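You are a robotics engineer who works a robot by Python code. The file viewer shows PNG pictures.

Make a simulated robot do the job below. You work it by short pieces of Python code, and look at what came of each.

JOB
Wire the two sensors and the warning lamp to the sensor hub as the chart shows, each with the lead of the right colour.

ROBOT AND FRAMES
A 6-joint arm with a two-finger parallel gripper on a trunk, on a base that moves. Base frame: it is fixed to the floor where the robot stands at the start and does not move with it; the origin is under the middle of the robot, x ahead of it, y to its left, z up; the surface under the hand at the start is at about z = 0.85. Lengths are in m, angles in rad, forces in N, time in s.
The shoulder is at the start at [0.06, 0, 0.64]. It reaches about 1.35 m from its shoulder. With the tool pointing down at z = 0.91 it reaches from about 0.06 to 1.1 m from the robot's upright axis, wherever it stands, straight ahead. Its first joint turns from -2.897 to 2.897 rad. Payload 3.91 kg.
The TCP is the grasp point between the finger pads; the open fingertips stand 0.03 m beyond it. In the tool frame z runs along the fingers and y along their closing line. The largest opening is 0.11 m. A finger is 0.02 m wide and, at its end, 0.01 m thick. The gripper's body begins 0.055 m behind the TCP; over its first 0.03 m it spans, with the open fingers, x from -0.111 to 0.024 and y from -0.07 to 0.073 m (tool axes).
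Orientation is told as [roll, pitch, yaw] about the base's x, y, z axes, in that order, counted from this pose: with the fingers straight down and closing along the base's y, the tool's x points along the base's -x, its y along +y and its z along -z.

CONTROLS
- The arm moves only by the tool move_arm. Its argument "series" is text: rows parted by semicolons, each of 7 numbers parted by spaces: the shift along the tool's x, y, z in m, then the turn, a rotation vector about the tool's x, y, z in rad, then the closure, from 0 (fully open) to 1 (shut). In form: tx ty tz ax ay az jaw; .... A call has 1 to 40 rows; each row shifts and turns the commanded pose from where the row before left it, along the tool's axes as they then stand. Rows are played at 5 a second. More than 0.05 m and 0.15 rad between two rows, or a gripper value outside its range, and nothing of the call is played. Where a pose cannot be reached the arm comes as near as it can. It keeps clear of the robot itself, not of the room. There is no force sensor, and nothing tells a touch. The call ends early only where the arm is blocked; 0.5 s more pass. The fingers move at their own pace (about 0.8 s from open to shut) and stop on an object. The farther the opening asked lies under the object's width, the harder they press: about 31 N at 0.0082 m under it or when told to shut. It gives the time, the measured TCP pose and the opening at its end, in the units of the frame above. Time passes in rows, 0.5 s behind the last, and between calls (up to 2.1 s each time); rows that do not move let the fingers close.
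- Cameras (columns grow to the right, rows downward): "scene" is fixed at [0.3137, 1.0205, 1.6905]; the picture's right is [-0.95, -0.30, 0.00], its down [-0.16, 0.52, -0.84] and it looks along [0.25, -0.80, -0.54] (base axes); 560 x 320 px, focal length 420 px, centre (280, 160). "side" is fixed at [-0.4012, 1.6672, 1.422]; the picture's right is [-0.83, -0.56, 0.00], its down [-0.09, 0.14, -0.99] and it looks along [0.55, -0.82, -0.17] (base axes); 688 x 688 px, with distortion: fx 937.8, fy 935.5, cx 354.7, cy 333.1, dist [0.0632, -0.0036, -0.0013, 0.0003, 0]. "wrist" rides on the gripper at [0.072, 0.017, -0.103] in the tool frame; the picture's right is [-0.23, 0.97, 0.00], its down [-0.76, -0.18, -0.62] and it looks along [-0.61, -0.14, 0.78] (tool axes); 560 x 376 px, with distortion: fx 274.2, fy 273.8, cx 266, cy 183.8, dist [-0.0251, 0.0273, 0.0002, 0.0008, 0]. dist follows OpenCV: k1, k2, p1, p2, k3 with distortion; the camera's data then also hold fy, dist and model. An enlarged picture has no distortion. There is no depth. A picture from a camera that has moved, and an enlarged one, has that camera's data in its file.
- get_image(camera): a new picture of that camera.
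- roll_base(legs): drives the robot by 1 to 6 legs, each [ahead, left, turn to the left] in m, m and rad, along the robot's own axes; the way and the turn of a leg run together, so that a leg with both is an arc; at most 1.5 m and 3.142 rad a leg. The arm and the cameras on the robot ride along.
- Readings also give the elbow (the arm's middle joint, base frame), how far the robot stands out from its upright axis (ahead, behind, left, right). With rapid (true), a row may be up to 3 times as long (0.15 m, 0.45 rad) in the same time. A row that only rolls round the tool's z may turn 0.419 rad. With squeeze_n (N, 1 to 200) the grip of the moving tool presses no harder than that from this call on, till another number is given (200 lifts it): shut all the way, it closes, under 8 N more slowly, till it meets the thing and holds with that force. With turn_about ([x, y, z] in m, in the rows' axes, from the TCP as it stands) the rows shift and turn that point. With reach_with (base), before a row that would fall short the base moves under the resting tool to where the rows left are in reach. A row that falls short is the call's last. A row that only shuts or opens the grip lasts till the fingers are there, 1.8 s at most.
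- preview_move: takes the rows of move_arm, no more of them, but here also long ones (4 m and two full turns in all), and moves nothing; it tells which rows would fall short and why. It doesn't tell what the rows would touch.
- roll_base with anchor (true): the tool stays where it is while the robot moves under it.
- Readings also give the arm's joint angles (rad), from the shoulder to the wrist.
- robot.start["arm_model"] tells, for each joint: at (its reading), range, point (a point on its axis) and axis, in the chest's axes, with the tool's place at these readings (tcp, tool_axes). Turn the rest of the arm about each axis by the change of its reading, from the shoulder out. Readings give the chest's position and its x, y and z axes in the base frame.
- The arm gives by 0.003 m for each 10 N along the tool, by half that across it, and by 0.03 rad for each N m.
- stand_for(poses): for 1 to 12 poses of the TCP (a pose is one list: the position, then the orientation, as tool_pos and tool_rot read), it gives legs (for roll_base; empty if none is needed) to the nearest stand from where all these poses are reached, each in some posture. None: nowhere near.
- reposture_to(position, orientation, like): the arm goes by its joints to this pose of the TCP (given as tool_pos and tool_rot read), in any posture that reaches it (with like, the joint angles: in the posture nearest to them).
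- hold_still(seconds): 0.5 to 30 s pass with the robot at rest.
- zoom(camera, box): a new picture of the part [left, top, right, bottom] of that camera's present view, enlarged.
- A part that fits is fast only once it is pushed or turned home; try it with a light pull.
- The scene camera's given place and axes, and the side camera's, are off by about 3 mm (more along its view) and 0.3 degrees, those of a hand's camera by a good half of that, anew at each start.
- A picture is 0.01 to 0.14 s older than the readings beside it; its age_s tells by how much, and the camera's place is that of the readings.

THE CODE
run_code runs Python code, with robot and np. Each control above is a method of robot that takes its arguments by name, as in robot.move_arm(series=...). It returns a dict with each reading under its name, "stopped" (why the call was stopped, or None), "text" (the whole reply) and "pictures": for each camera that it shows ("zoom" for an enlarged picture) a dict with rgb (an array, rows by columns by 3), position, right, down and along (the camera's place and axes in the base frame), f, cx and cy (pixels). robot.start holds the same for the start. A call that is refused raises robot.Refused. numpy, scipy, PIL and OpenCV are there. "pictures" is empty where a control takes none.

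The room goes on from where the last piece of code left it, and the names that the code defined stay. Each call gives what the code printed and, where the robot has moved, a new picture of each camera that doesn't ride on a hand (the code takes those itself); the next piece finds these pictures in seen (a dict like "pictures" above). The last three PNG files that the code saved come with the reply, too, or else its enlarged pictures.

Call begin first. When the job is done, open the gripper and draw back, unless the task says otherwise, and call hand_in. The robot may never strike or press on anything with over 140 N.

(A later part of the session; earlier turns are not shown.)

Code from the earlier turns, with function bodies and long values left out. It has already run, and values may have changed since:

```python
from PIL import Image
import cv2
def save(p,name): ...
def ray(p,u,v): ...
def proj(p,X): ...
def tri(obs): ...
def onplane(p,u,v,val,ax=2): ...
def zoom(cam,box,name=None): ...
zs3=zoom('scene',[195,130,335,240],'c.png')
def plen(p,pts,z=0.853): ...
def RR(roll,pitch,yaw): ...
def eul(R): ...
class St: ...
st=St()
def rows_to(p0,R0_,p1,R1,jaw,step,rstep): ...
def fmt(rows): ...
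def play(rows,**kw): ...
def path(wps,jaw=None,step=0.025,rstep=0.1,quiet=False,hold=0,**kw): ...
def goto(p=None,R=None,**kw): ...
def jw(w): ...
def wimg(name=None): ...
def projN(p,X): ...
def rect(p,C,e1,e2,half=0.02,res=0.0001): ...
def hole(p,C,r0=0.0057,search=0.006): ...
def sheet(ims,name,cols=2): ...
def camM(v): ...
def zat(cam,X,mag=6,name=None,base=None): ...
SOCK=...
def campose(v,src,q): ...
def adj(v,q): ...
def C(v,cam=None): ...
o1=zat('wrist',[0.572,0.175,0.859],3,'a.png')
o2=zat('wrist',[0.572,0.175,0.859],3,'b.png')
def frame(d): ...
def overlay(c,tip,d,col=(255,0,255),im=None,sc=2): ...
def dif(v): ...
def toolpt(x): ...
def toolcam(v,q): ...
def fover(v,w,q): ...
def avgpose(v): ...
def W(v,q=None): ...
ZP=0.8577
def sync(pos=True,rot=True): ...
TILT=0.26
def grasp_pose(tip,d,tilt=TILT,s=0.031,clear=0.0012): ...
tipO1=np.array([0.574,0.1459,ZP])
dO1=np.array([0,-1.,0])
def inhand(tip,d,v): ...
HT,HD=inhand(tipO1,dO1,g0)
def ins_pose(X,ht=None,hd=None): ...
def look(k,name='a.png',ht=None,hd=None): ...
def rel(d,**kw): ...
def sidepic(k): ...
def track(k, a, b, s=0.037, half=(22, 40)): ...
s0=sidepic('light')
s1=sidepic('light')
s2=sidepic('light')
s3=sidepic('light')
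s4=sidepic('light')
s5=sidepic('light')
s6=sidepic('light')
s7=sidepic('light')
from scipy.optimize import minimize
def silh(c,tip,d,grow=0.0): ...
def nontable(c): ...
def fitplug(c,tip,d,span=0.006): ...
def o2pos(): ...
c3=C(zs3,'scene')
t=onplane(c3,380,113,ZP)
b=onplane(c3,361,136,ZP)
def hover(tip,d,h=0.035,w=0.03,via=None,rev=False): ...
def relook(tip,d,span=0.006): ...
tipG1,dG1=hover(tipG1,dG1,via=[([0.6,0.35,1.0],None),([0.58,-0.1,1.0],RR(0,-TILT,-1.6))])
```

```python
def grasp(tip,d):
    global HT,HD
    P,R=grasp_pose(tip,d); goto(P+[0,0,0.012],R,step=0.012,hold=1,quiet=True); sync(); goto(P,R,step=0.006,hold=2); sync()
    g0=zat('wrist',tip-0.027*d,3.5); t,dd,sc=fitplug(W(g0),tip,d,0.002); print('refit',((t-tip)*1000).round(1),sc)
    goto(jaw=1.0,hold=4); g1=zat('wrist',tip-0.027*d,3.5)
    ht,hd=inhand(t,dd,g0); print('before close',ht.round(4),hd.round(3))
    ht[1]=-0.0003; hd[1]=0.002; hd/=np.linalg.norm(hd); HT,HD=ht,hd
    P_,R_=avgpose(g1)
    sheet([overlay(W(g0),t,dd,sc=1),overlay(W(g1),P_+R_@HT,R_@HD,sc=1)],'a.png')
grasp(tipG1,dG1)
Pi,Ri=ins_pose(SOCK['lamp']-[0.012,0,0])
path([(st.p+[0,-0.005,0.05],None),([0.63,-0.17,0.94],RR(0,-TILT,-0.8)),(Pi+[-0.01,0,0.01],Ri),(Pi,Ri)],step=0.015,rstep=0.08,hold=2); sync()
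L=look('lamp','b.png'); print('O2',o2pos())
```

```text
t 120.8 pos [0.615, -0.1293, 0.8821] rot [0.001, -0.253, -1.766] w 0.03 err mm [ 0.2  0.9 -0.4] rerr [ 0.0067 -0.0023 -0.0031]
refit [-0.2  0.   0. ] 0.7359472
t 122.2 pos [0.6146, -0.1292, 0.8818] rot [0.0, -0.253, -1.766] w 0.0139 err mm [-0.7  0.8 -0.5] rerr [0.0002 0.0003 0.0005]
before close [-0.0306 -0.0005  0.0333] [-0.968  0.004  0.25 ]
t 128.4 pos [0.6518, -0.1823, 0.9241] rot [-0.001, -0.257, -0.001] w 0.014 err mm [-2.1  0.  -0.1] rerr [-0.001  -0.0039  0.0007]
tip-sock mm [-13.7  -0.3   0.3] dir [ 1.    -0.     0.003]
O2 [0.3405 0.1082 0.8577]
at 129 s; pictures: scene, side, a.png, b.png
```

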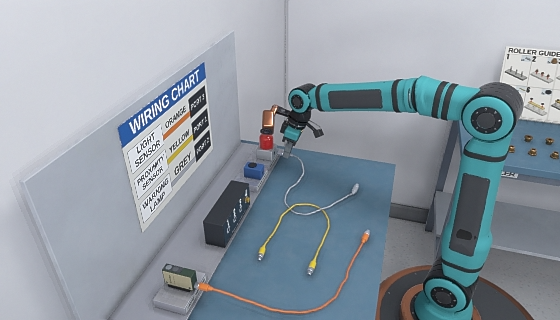

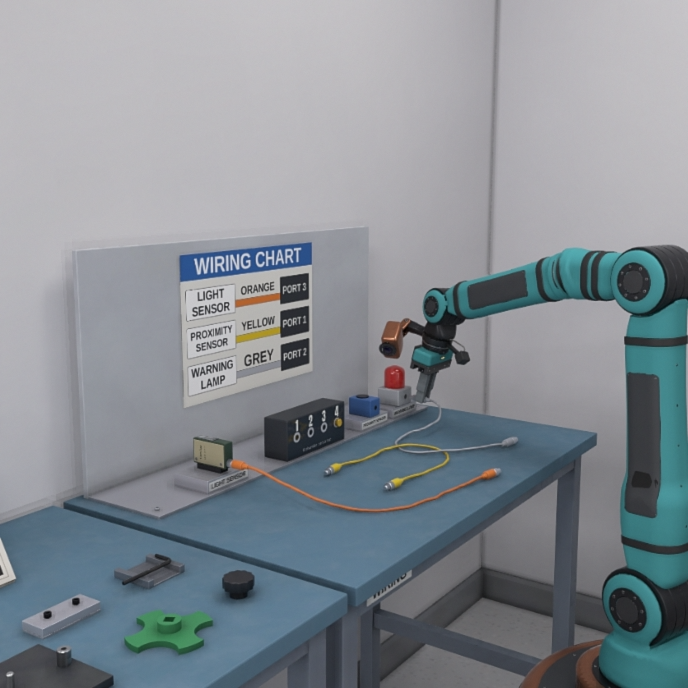

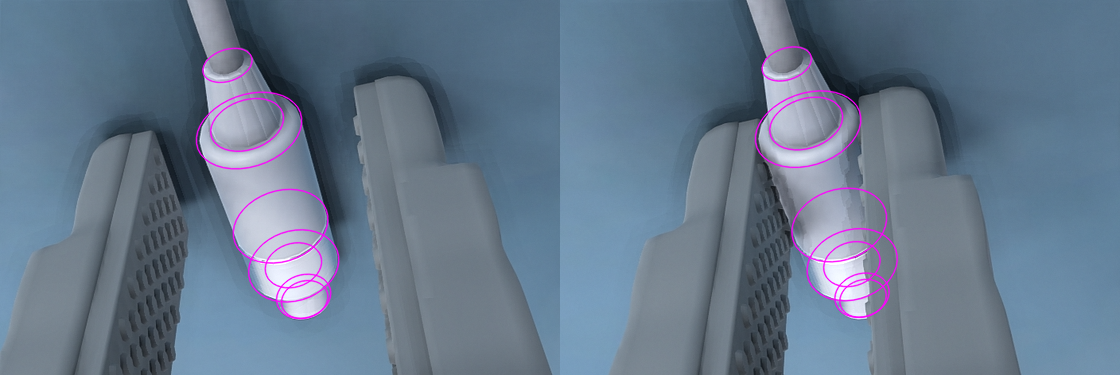

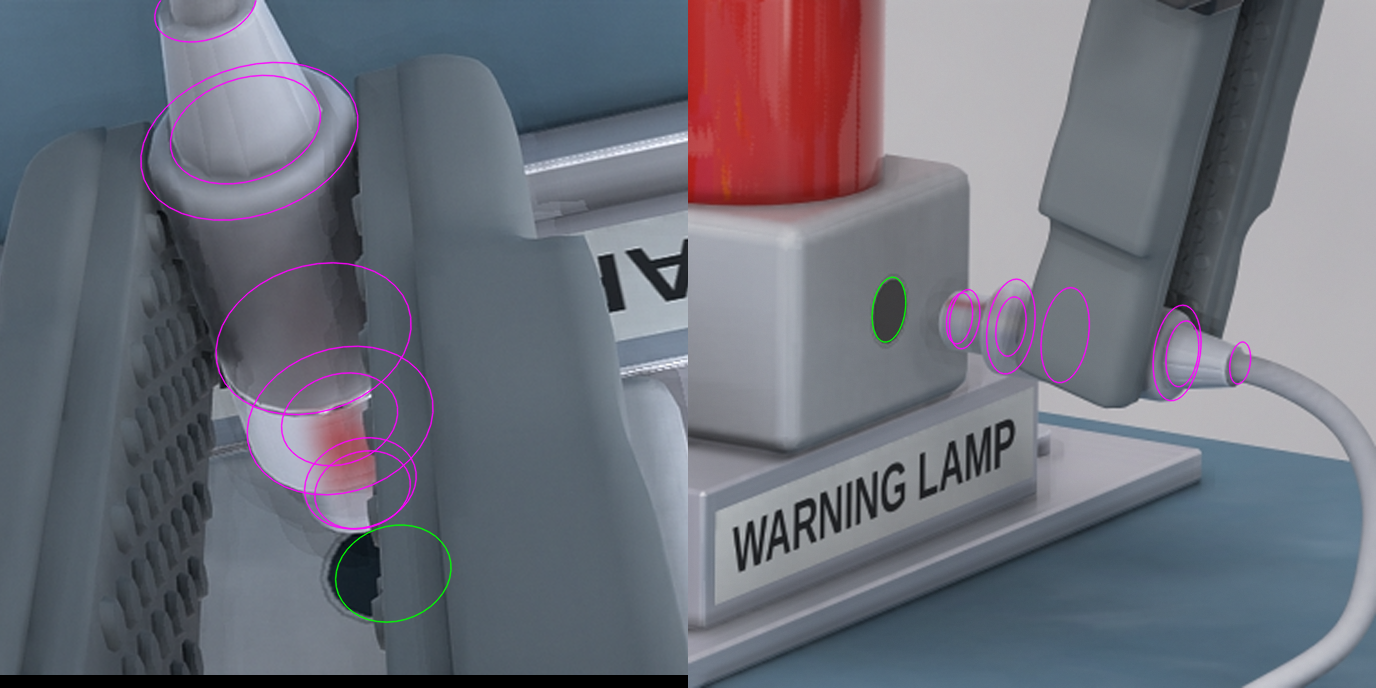

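```python
rel([10,-0.4,0.35],step=0.004,hold=2)
L=look('lamp','a.png')
```

```text
t 129.8 pos [0.6618, -0.1821, 0.925] rot [-0.001, -0.257, -0.003] w 0.014 err mm [-0.3  0.9  0.3] rerr [-0.0006 -0.0005 -0.0013]
tip-sock mm [-3.8  0.1  1.5] dir [ 1.    -0.     0.004]
at 130 s; pictures: scene, side, a.png
```

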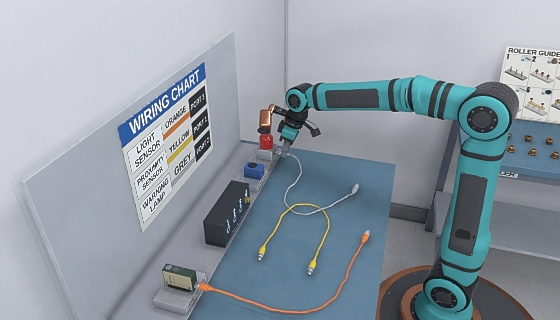

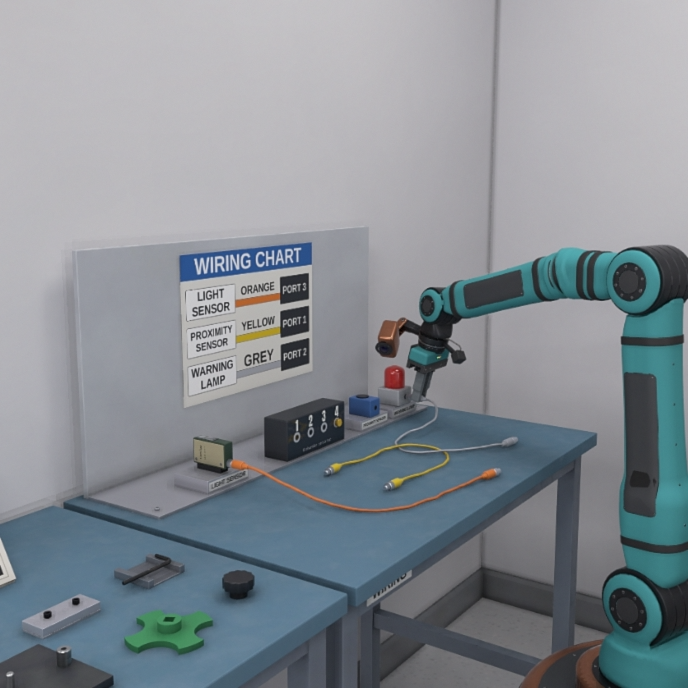

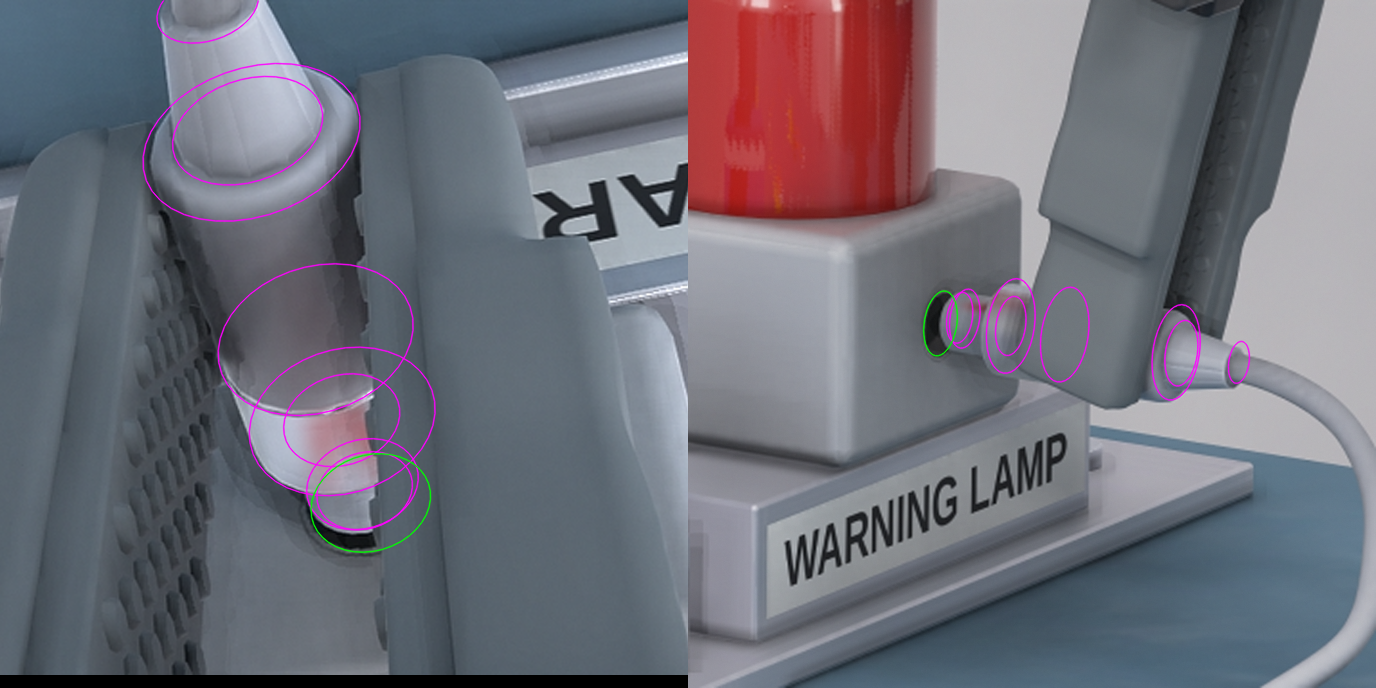

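```python
rel([1.5,-0.5,-0.5],step=0.002,hold=1)
rel([6,0,0],step=0.002,hold=1)
L=look('lamp','a.png')
```

```text
t 130.3 pos [0.6653, -0.183, 0.9243] rot [-0.001, -0.255, -0.003] w 0.014 err mm [1.7 0.5 0.1] rerr [-0.0006  0.0015 -0.0013]
t 131.4 pos [0.6698, -0.182, 0.9229] rot [0.004, -0.248, -0.002] w 0.0139 err mm [ 0.2  1.5 -1.3] rerr [0.0042 0.0085 0.001 ]
tip-sock mm [ 3.8  0.2 -0.6] dir [ 1.    -0.    -0.005]
at 131 s; pictures: scene, side, a.png
```

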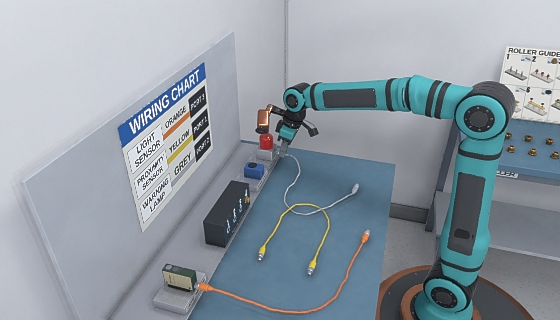

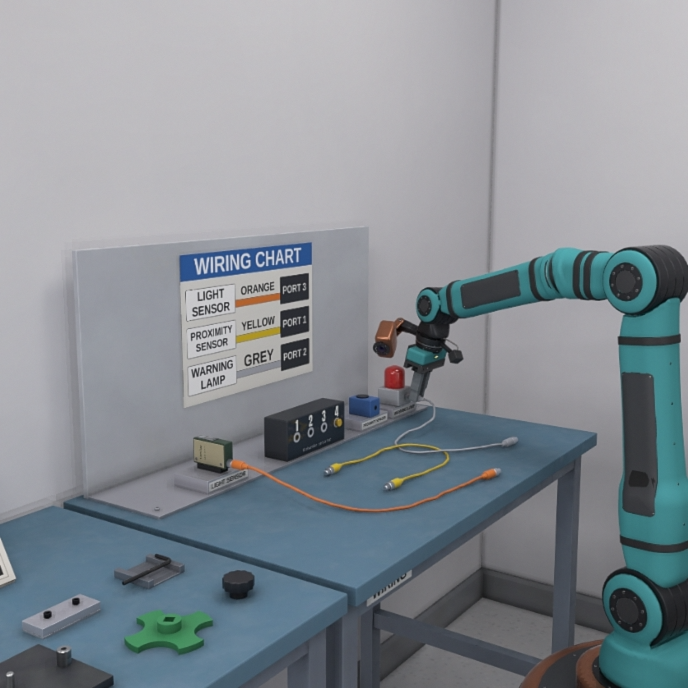

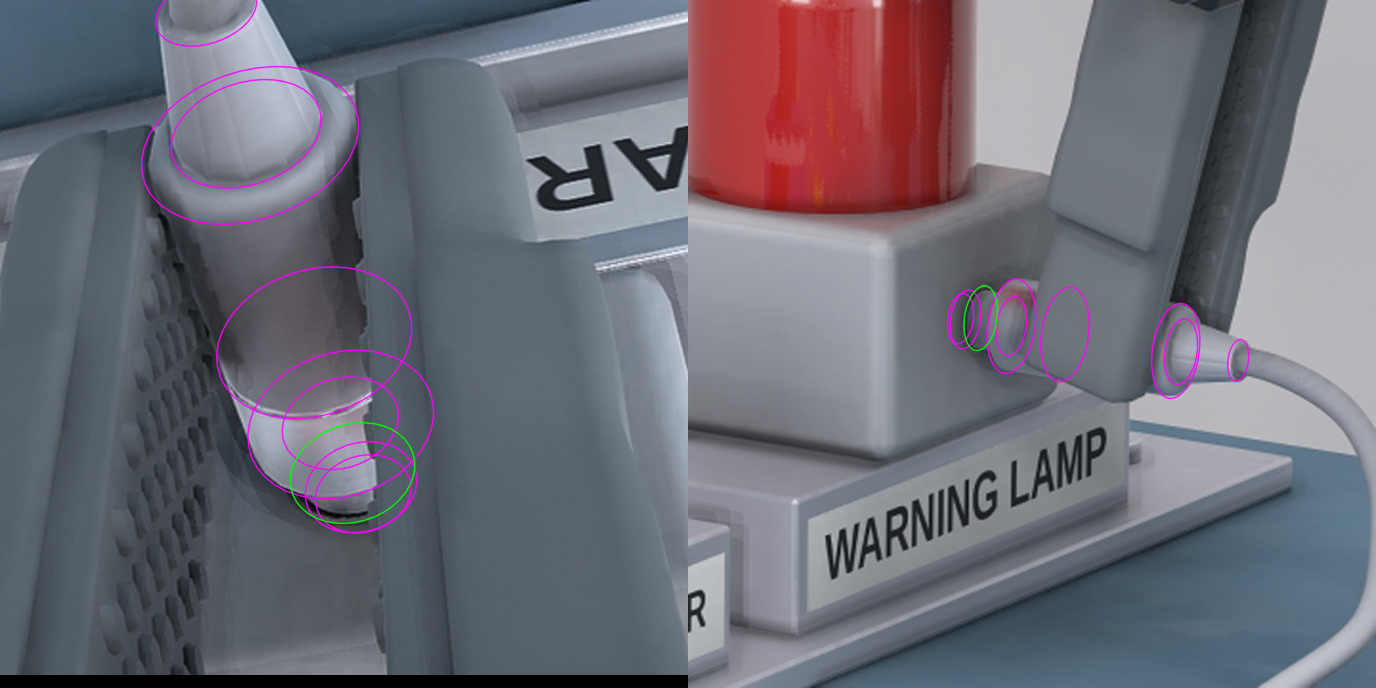

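```python
def seat(k,first):
    rel([first,0,0],step=0.002,hold=1); s0=sidepic(k)
    for dx in (2,1.5,1.5):
        rel([dx,0,0],step=0.001,hold=1); s1=sidepic(k); print('  push',dx,'plug moved x,z',track(k,s0,s1))
    for dx in (-4,-1.5):
        rel([dx,0,0],step=0.002,hold=1); s2=sidepic(k); print('  back',dx,'plug moved x,z',track(k,s0,s2))
    return s0
s0=seat('lamp',6.2)
L=look('lamp','a.png')
```

```text
t 132.7 pos [0.6739, -0.1818, 0.9239] rot [0.0, -0.247, 0.0] w 0.0139 err mm [-1.9  1.7 -0.3] rerr [0.0004 0.0095 0.002 ]
t 133.5 pos [0.6747, -0.1823, 0.9245] rot [0.002, -0.245, 0.0] w 0.0139 err mm [-3.1  1.2  0.3] rerr [0.0023 0.0115 0.0025]
  push 2 plug moved x,z [0.55 0.17]
t 134.2 pos [0.6748, -0.1823, 0.9245] rot [0.002, -0.243, -0.002] w 0.0139 err mm [-4.5  1.2  0.3] rerr [0.0023 0.0135 0.0005]
  push 1.5 plug moved x,z [0.55 0.26]
t 134.9 pos [0.675, -0.1822, 0.9246] rot [0.002, -0.238, -0.002] w 0.014 err mm [-5.8  1.3  0.4] rerr [0.0023 0.0185 0.0005]
  push 1.5 plug moved x,z [0.6  0.25]
t 135.8 pos [0.675, -0.1822, 0.9243] rot [-0.001, -0.243, -0.001] w 0.0139 err mm [-1.8  1.3  0.1] rerr [-0.0006  0.0135  0.0007]
  back -4 plug moved x,z [ 0.65 -0.06]
t 136.3 pos [0.6749, -0.1823, 0.9242] rot [0.002, -0.248, -0.002] w 0.0139 err mm [-0.4  1.2 -0. ] rerr [0.0023 0.0085 0.0005]
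  back -1.5 plug moved x,z [ 0.63 -0.26]
tip-sock mm [ 8.8  0.4 -0.2] dir [ 1.     0.    -0.005]
at 136 s; pictures: scene, side, a.png
```

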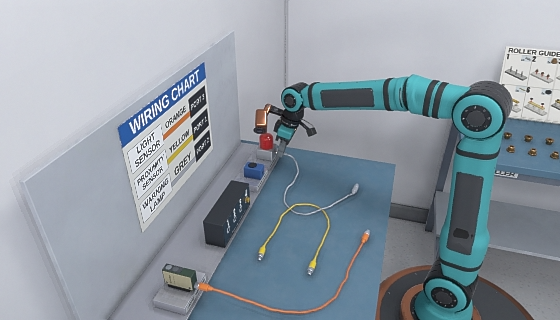

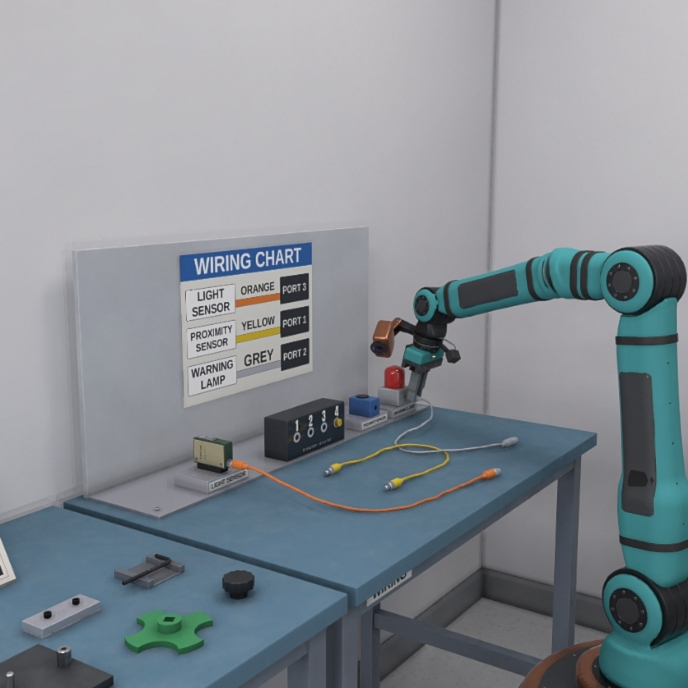

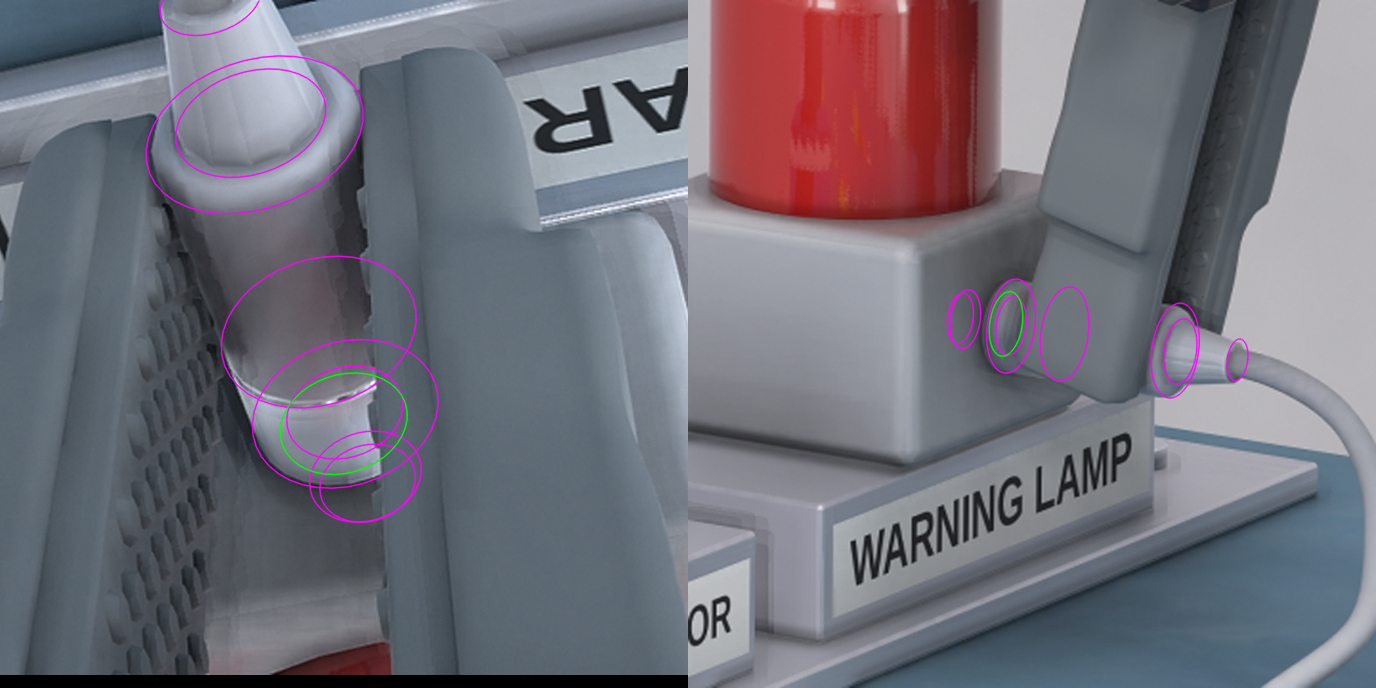

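```python
def finish(k,s0,pull=1.5,w=0.028):
    rel([-pull,0,0],step=0.001,hold=1); s=sidepic(k); print('  pull: plug moved x,z',track(k,s0,s))
    rel([pull+2.5,0,0],step=0.002,hold=1); s=sidepic(k); print('  push: plug moved x,z',track(k,s0,s))
    rel([-2,0,0],step=0.002,quiet=True)
    goto(jaw=jw(w),hold=3,quiet=True); rel([-10,0,60],step=0.015); sync()
    s=sidepic(k); print('  free: plug moved x,z',track(k,s0,s))
    return check(k)
def check(k,name='a.png'):
    s=sidepic(k); v=zat('wrist',SOCK[k]-[0.015,0,0],5)
    tip=SOCK[k]+[0.0095,0,0]; d=np.array([1.,0,0])
    sheet([overlay(C(s),tip,d,sc=1)[156:532],v['rgb']],name); return s,v
finish('lamp',s0)
z=zoom('scene',[230,130,400,300],'c.png'); print('O2',o2pos())
```

```text
t 137.0 pos [0.6755, -0.182, 0.923] rot [0.0, -0.254, -0.002] w 0.0139 err mm [ 1.7  1.5 -1.2] rerr [ 0.0003  0.0025 -0.    ]
  pull: plug moved x,z [ 0.62 -0.62]
t 137.9 pos [0.6758, -0.182, 0.9234] rot [0.001, -0.245, -0.001] w 0.0139 err mm [-2.   1.5 -0.8] rerr [0.0013 0.0115 0.0012]
  push: plug moved x,z [ 0.66 -0.2 ]
t 141.1 pos [0.667, -0.1832, 0.9842] rot [-0.006, -0.257, 0.001] w 0.0279 err mm [ 1.2  0.3 -0. ] rerr [-0.0055 -0.0005  0.0015]
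  free: plug moved x,z [ 0.69 -0.26]
O2 [0.3405 0.1082 0.8577]
at 141 s; pictures: scene, side, a.png, c.png
```

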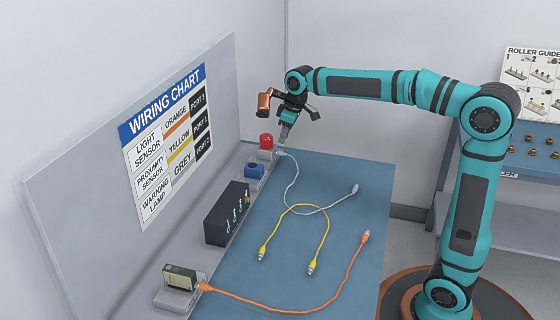

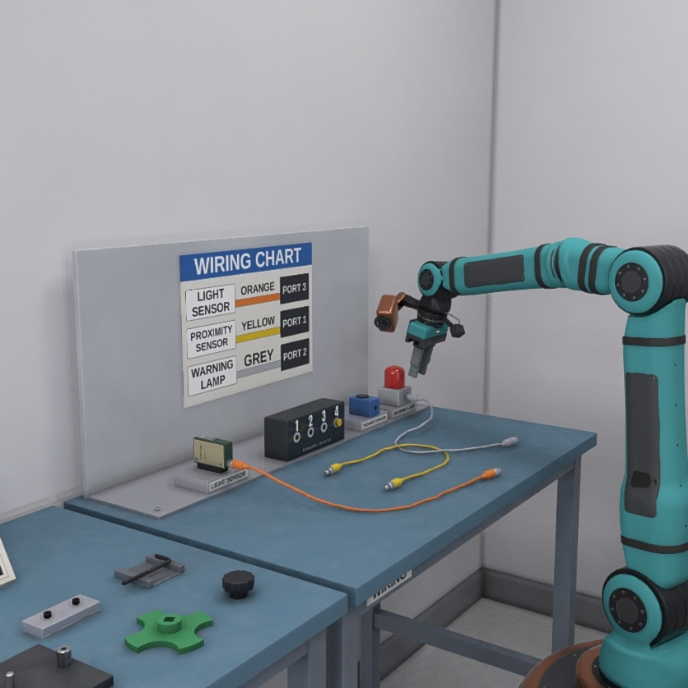

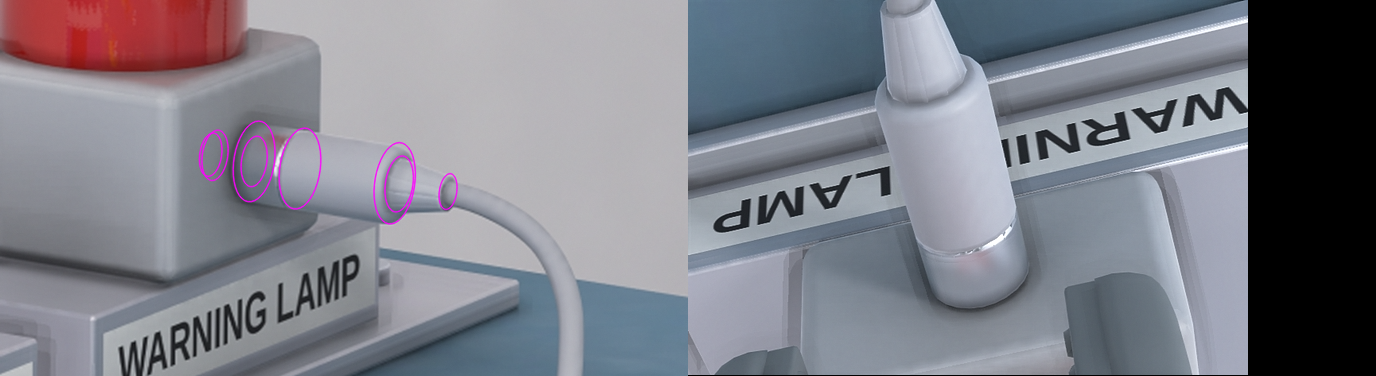

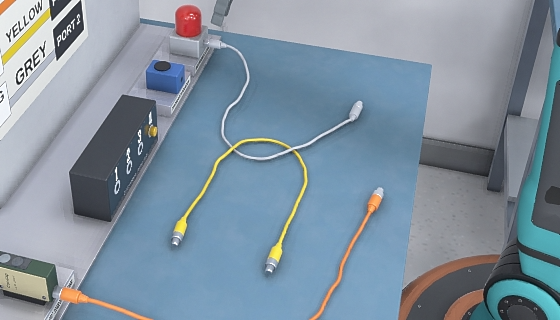

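```python
cz=C(z,'scene'); t=onplane(cz,360,101,ZP); b=onplane(cz,351,121,ZP); print(t,b)
dG2=(t-b)/np.linalg.norm(t-b); tipG2=b+0.055*dG2; print(np.degrees(np.arctan2(dG2[1],dG2[0])))
for uv in [(232,148),(293,149),(262,157),(262,139)]: print(onplane(cz,*uv,0.853))
def rgrasp_pose(tip,d): return grasp_pose(tip-0.062*d,-d)
P,R=rgrasp_pose(tipG2,dG2); sync()
path([([0.58,-0.16,1.0],None),(P+[0,0,0.10],R),(P+[0,0,0.04],R)],jaw=jw(0.032),hold=2,step=0.03,rstep=0.12); sync()
tipG2,dG2=relook(tipG2,dG2); print(st.last['text'])
```

```text
[ 0.3989 -0.1381  0.8577] [ 0.4053 -0.0755  0.8577]
-95.83743368190089
[0.5825 0.0477 0.853 ]
[0.4857 0.021  0.853 ]
[0.5296 0.0554 0.853 ]
[0.5408 0.0105 0.853 ]
t 145.4 pos [0.4029, -0.1067, 0.9225] rot [0.007, -0.261, 1.47] w 0.0321 err mm [ 0.7 -0.8  0. ] rerr [0.0017 0.0066 0.0029]
plug [ 0.3987 -0.1312  0.8577] -98.4 0.69
clock: 145.4
tool_pos: [0.4029, -0.1067, 0.9225]
tool_rot: [0.007, -0.261, 1.47]
grip_width: 0.0321
joint angles: [0.44, -0.367, 0.0, 2.183, 0.248, 1.424, -1.958]
elbow: [-0.0936, 0.0736, 1.2084]
joints allow a turn about the tool's z of: [4.887, -1.047]
robot x, y, heading: [-0.0016, -0.0012, -0.004]
stands out: [0.459, 0.305, 0.305, 0.305]
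chest position: [0.0604, -0.0004, 0.6392]
chest axes: [[1.0, 0.0, -0.0012], [0.0, 1.0, 0.0001], [0.0012, -0.0001, 1.0]]
at 145 s; pictures: scene, side, a.png
```

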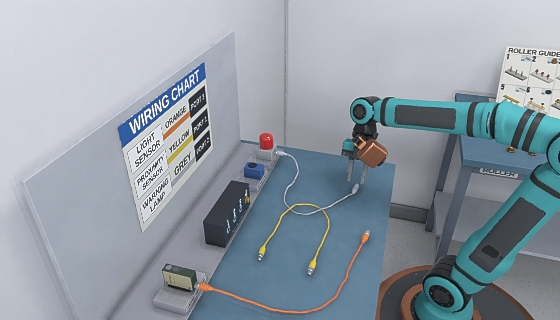

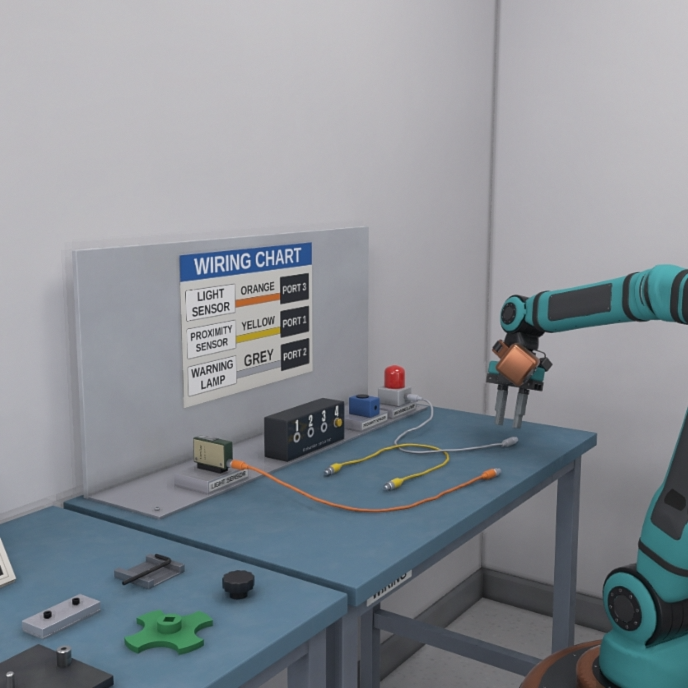

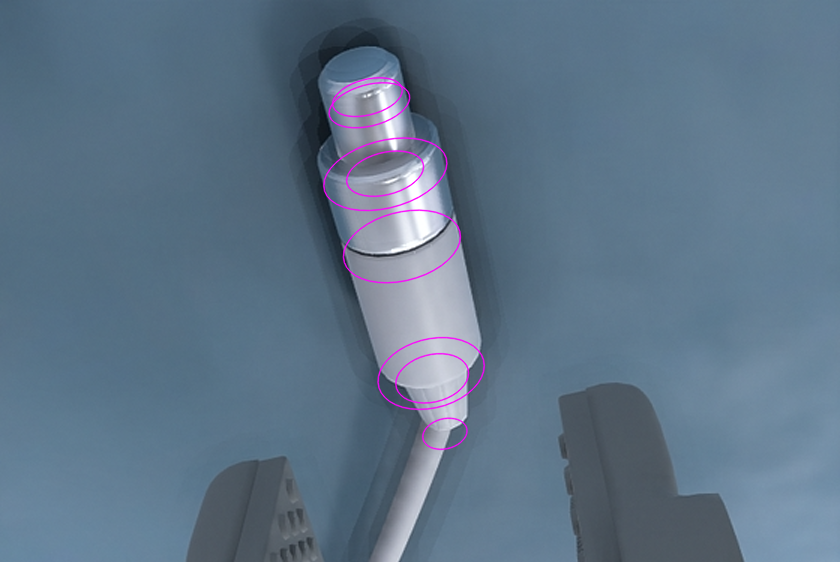

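```python
tipG2=tipG2+0.004*dG2
P,R=rgrasp_pose(tipG2,dG2)
goto(P+[0,0,0.012],R,step=0.012,hold=1,quiet=True); sync(); goto(P,R,step=0.006,hold=2); sync()
goto(jaw=1.0,hold=4); g1=zat('wrist',tipG2-0.027*dG2,3.5); Image.fromarray(overlay(W(g1),tipG2,dG2,sc=1)).save('a.png')
y0=eul(st.R)[2]
path([(st.p+[0,0.005,0.05],None),([0.385,-0.02,0.96],RR(0,-TILT,np.radians(30))),([0.395,0.09,0.96],RR(0,-TILT,np.radians(-20)))],step=0.015,rstep=0.08)
z=zoom('scene',[230,130,400,300],'c.png')
```

```text
t 147.6 pos [0.4031, -0.1107, 0.8823] rot [-0.001, -0.258, 1.426] w 0.0321 err mm [ 1.4  0.3 -0.2] rerr [-0.0021 -0.0007  0.0021]
t 149.0 pos [0.4037, -0.1109, 0.8832] rot [0.004, -0.267, 1.422] w 0.0146 err mm [ 1.1 -0.1  0.6] rerr [ 0.0091  0.0046 -0.0017]
t 155.0 pos [0.3956, 0.0889, 0.9615] rot [0.003, -0.258, -0.351] w 0.0146 err mm [ 0.6 -1.1  1.5] rerr [ 0.0034  0.0009 -0.0012]
at 155 s; pictures: scene, side, a.png, c.png
```

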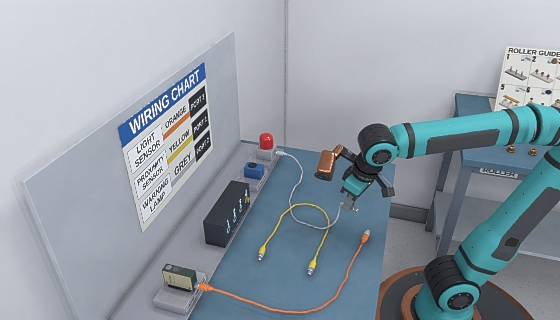

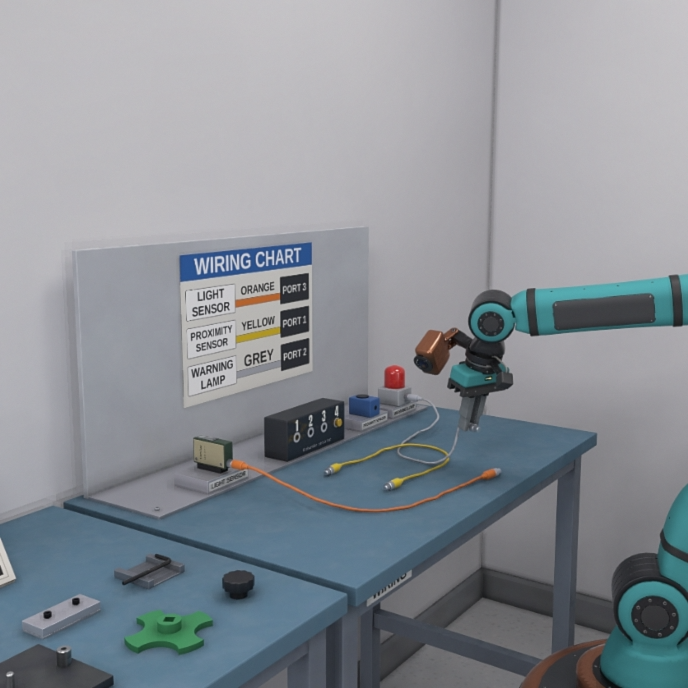

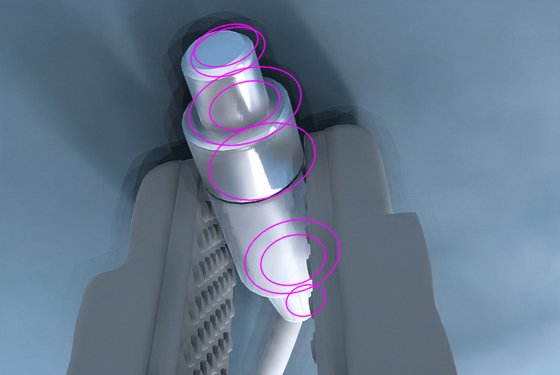

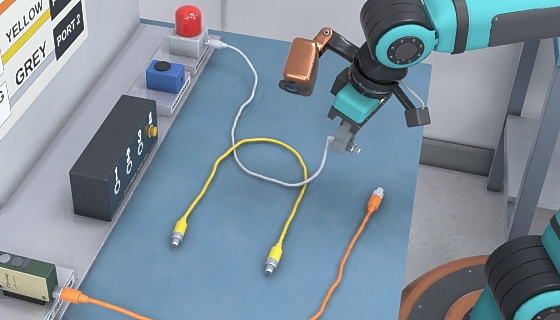

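```python
path([([0.45,0.20,0.955],RR(0,-TILT,np.radians(-60))),([0.53,0.275,0.93],RR(0,-TILT,np.radians(-92)))],step=0.015,rstep=0.08,hold=1); sync()
z=zoom('scene',[230,130,400,300],'c.png'); s=zat('side',st.p-[0,0.02,0.04],6,'b.png'); v=wimg('a.png')
```

```text
t 159.2 pos [0.5309, 0.2751, 0.931] rot [-0.004, -0.257, -1.605] w 0.0146 err mm [0.9 0.1 1. ] rerr [ 0.0031  0.0038 -0.0003]
at 159 s; pictures: scene, side, c.png, b.png, a.png
```

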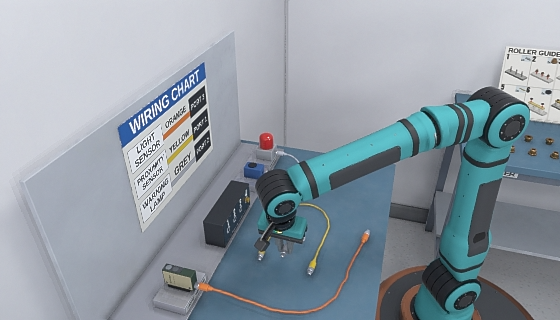

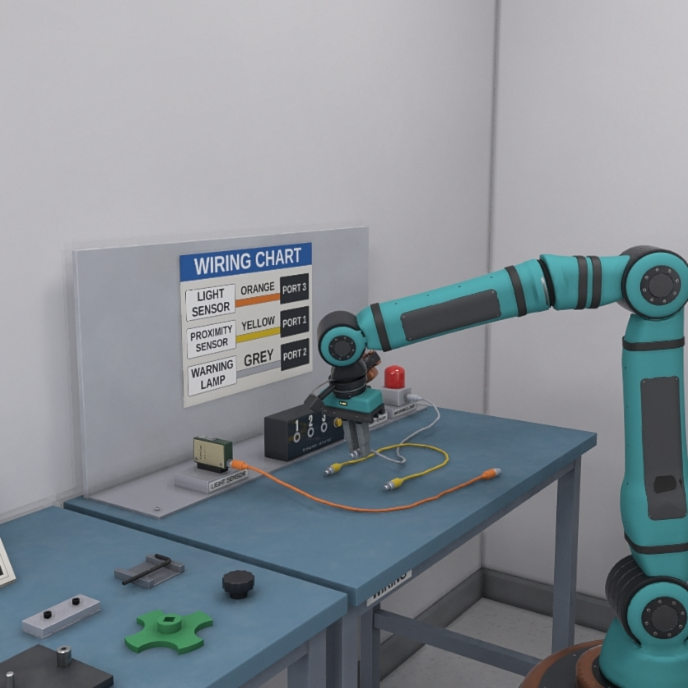

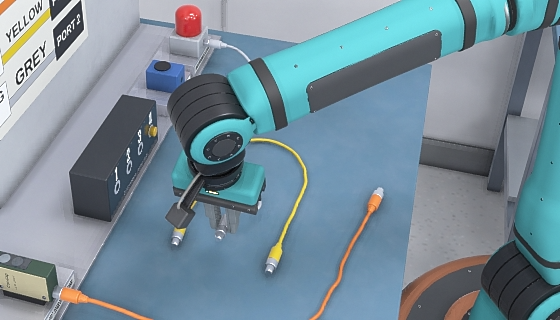

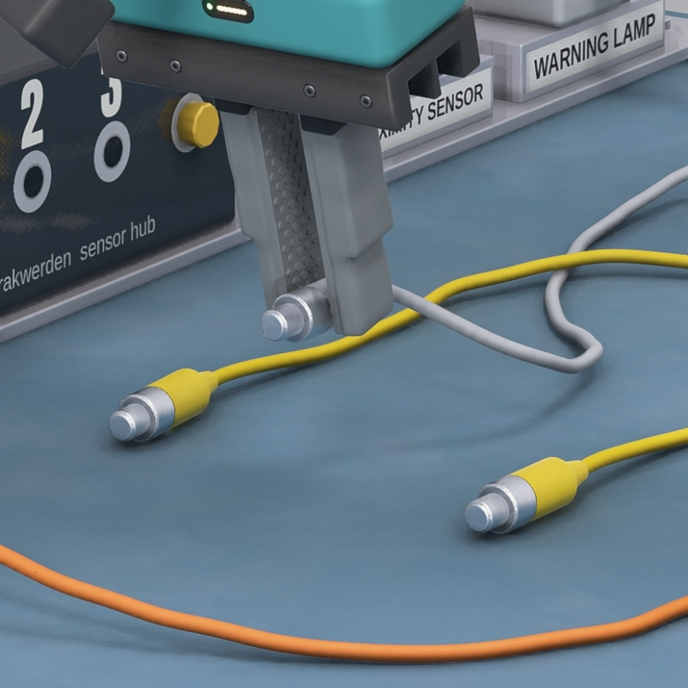

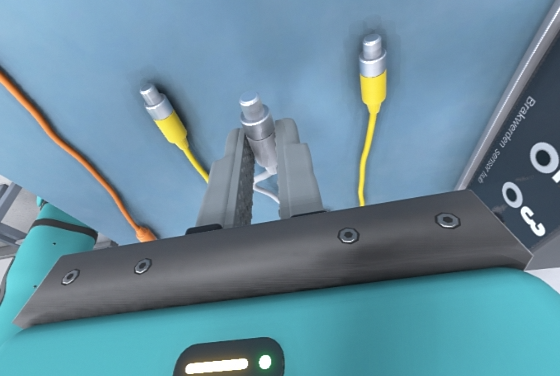

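```python
goto([0.533,0.297,0.895],None,step=0.012,hold=1); sync()
goto([0.533,0.299,0.8835],None,step=0.005,hold=2)
goto(jaw=jw(0.026),hold=6)
rel([0,0,50],step=0.012); rel([0,0,40]); sync()
v=wimg('a.png'); s=zat('side',[0.53,0.2,0.86],5,'b.png')
```

```text
t 160.5 pos [0.533, 0.2961, 0.8945] rot [-0.004, -0.257, -1.605] w 0.0146 err mm [ 0.  -0.9 -0.5] rerr [-0.0001  0.      0.0007]
t 161.5 pos [0.5309, 0.3008, 0.8839] rot [-0.004, -0.257, -1.605] w 0.0146 err mm [-2.1  1.8  0.4] rerr [-0.0002 -0.0001  0.0001]
t 163.3 pos [0.5324, 0.2992, 0.8847] rot [0.003, -0.256, -1.608] w 0.0266 err mm [-0.6  0.2  1.2] rerr [ 0.0005 -0.0069 -0.0011]
t 164.7 pos [0.5321, 0.2999, 0.9337] rot [0.003, -0.256, -1.608] w 0.0263 err mm [-0.9  0.9  0.2] rerr [ 0.0005 -0.0069 -0.0011]
t 165.6 pos [0.5312, 0.3, 0.974] rot [0.004, -0.256, -1.608] w 0.0263 err mm [-1.8  1.   0.5] rerr [ 0.0005 -0.0079 -0.0009]
at 166 s; pictures: scene, side, a.png, b.png
```

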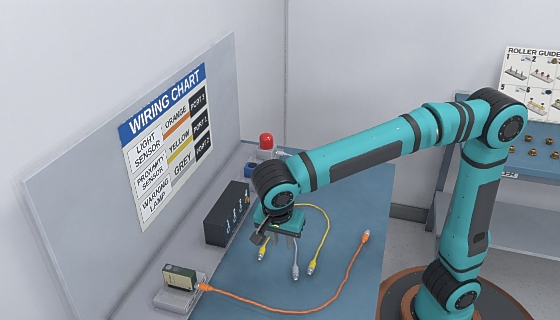

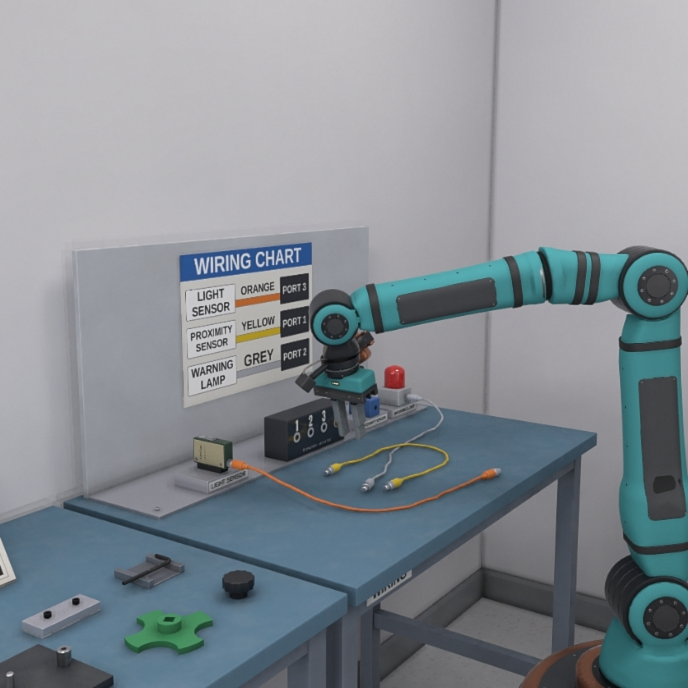

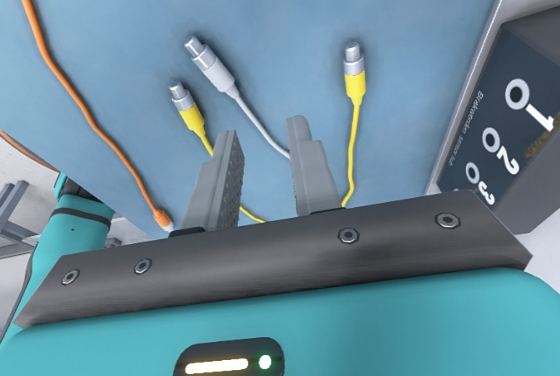

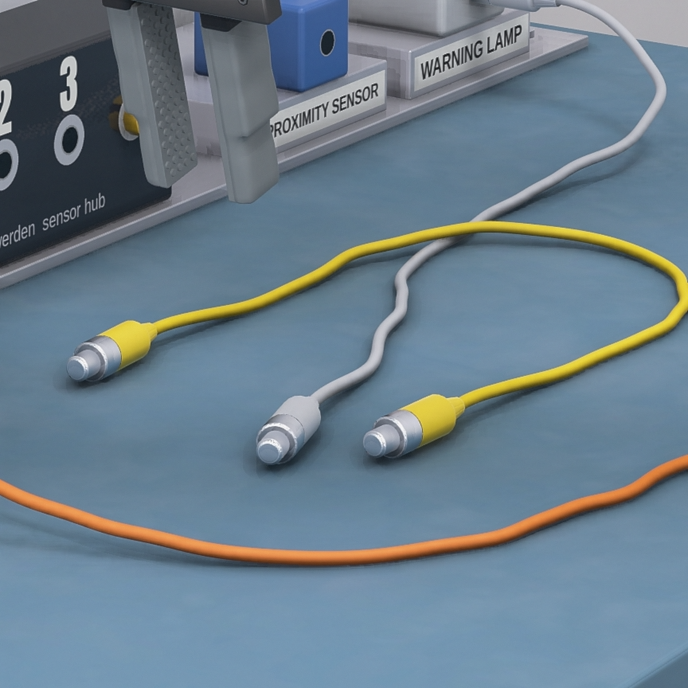

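```python
cw=W(v); t=onplane(cw,352,46,ZP); b=onplane(cw,356,103,ZP); print(t,b)
dY1=(t-b)/np.linalg.norm(t-b); tipY1=b+0.055*dY1
tipY1,dY1=hover(tipY1,dY1,via=[([0.56,0.27,1.0],RR(0,-TILT,-0.5)),([0.58,0.25,1.0],RR(0,-TILT,1.2))])
```

```text
[0.6013 0.2814 0.8577] [0.6043 0.2279 0.8577]
t 174.3 pos [0.6009, 0.2453, 0.9173] rot [0.001, -0.264, 1.63] w 0.0301 err mm [-2.4  0.  -0.2] rerr [0.0039 0.0012 0.0034]
plug [0.5995 0.281  0.8577] 94.6 0.88
at 174 s; pictures: scene, side, a.png
```

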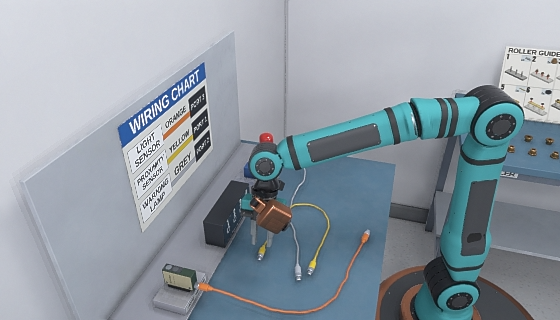

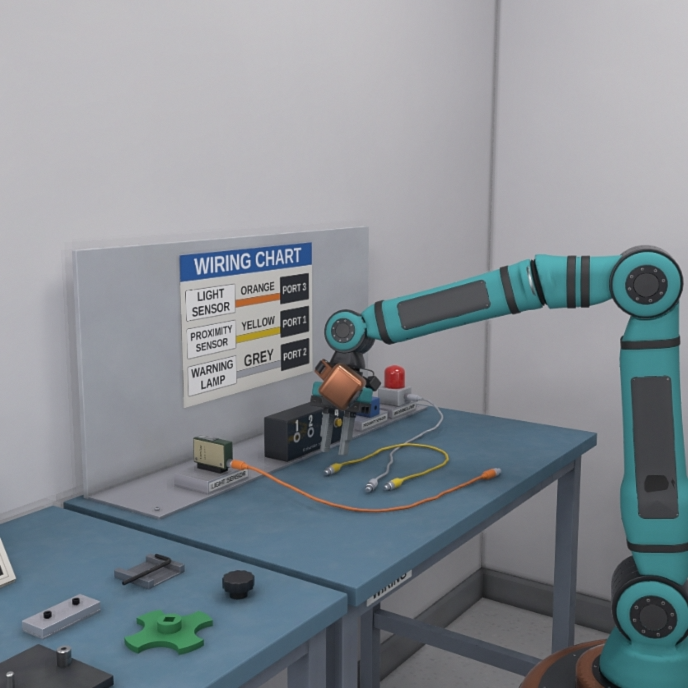

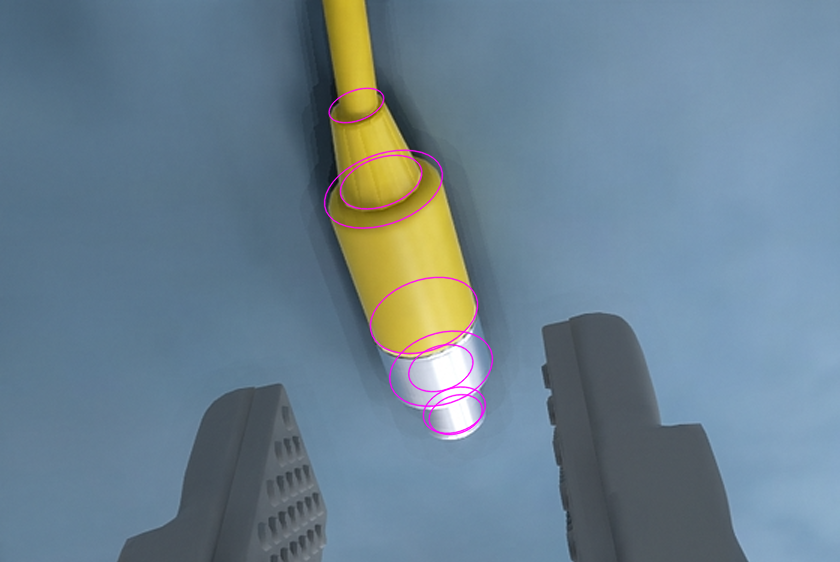

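```python
grasp(tipY1+0.0005*dY1,dY1)
Pi,Ri=ins_pose(SOCK['prox']-[0.012,0,0])
path([(st.p+[0.003,-0.01,0.06],None),([0.625,0.15,0.98],RR(0,-TILT,1.0)),([0.635,0.03,0.97],RR(0,-TILT,0.35)),(Pi+[-0.012,0,0.02],Ri),(Pi,Ri)],step=0.015,rstep=0.08,hold=2); sync()
L=look('prox','b.png')
```

```text
t 175.9 pos [0.6041, 0.2458, 0.8817] rot [0.004, -0.262, 1.649] w 0.0301 err mm [ 1.6  1.8 -0.8] rerr [ 0.0017  0.004  -0.0003]
refit [ 2.1 -6.3  0. ] 0.8702018
t 177.3 pos [0.604, 0.2461, 0.8816] rot [0.004, -0.262, 1.646] w 0.0141 err mm [ 1.   1.3 -0.5] rerr [-0.0001 -0.0007 -0.0012]
before close [-0.023  -0.0011  0.0314] [-0.964 -0.062  0.258]
t 184.9 pos [0.6648, -0.0521, 0.9241] rot [0.003, -0.265, -0.001] w 0.0141 err mm [3.4 0.4 0.1] rerr [ 0.0029 -0.0031  0.0018]
tip-sock mm [-8.9  0.3  0.8] dir [1.    0.002 0.004]
at 185 s; pictures: scene, side, a.png, b.png
```

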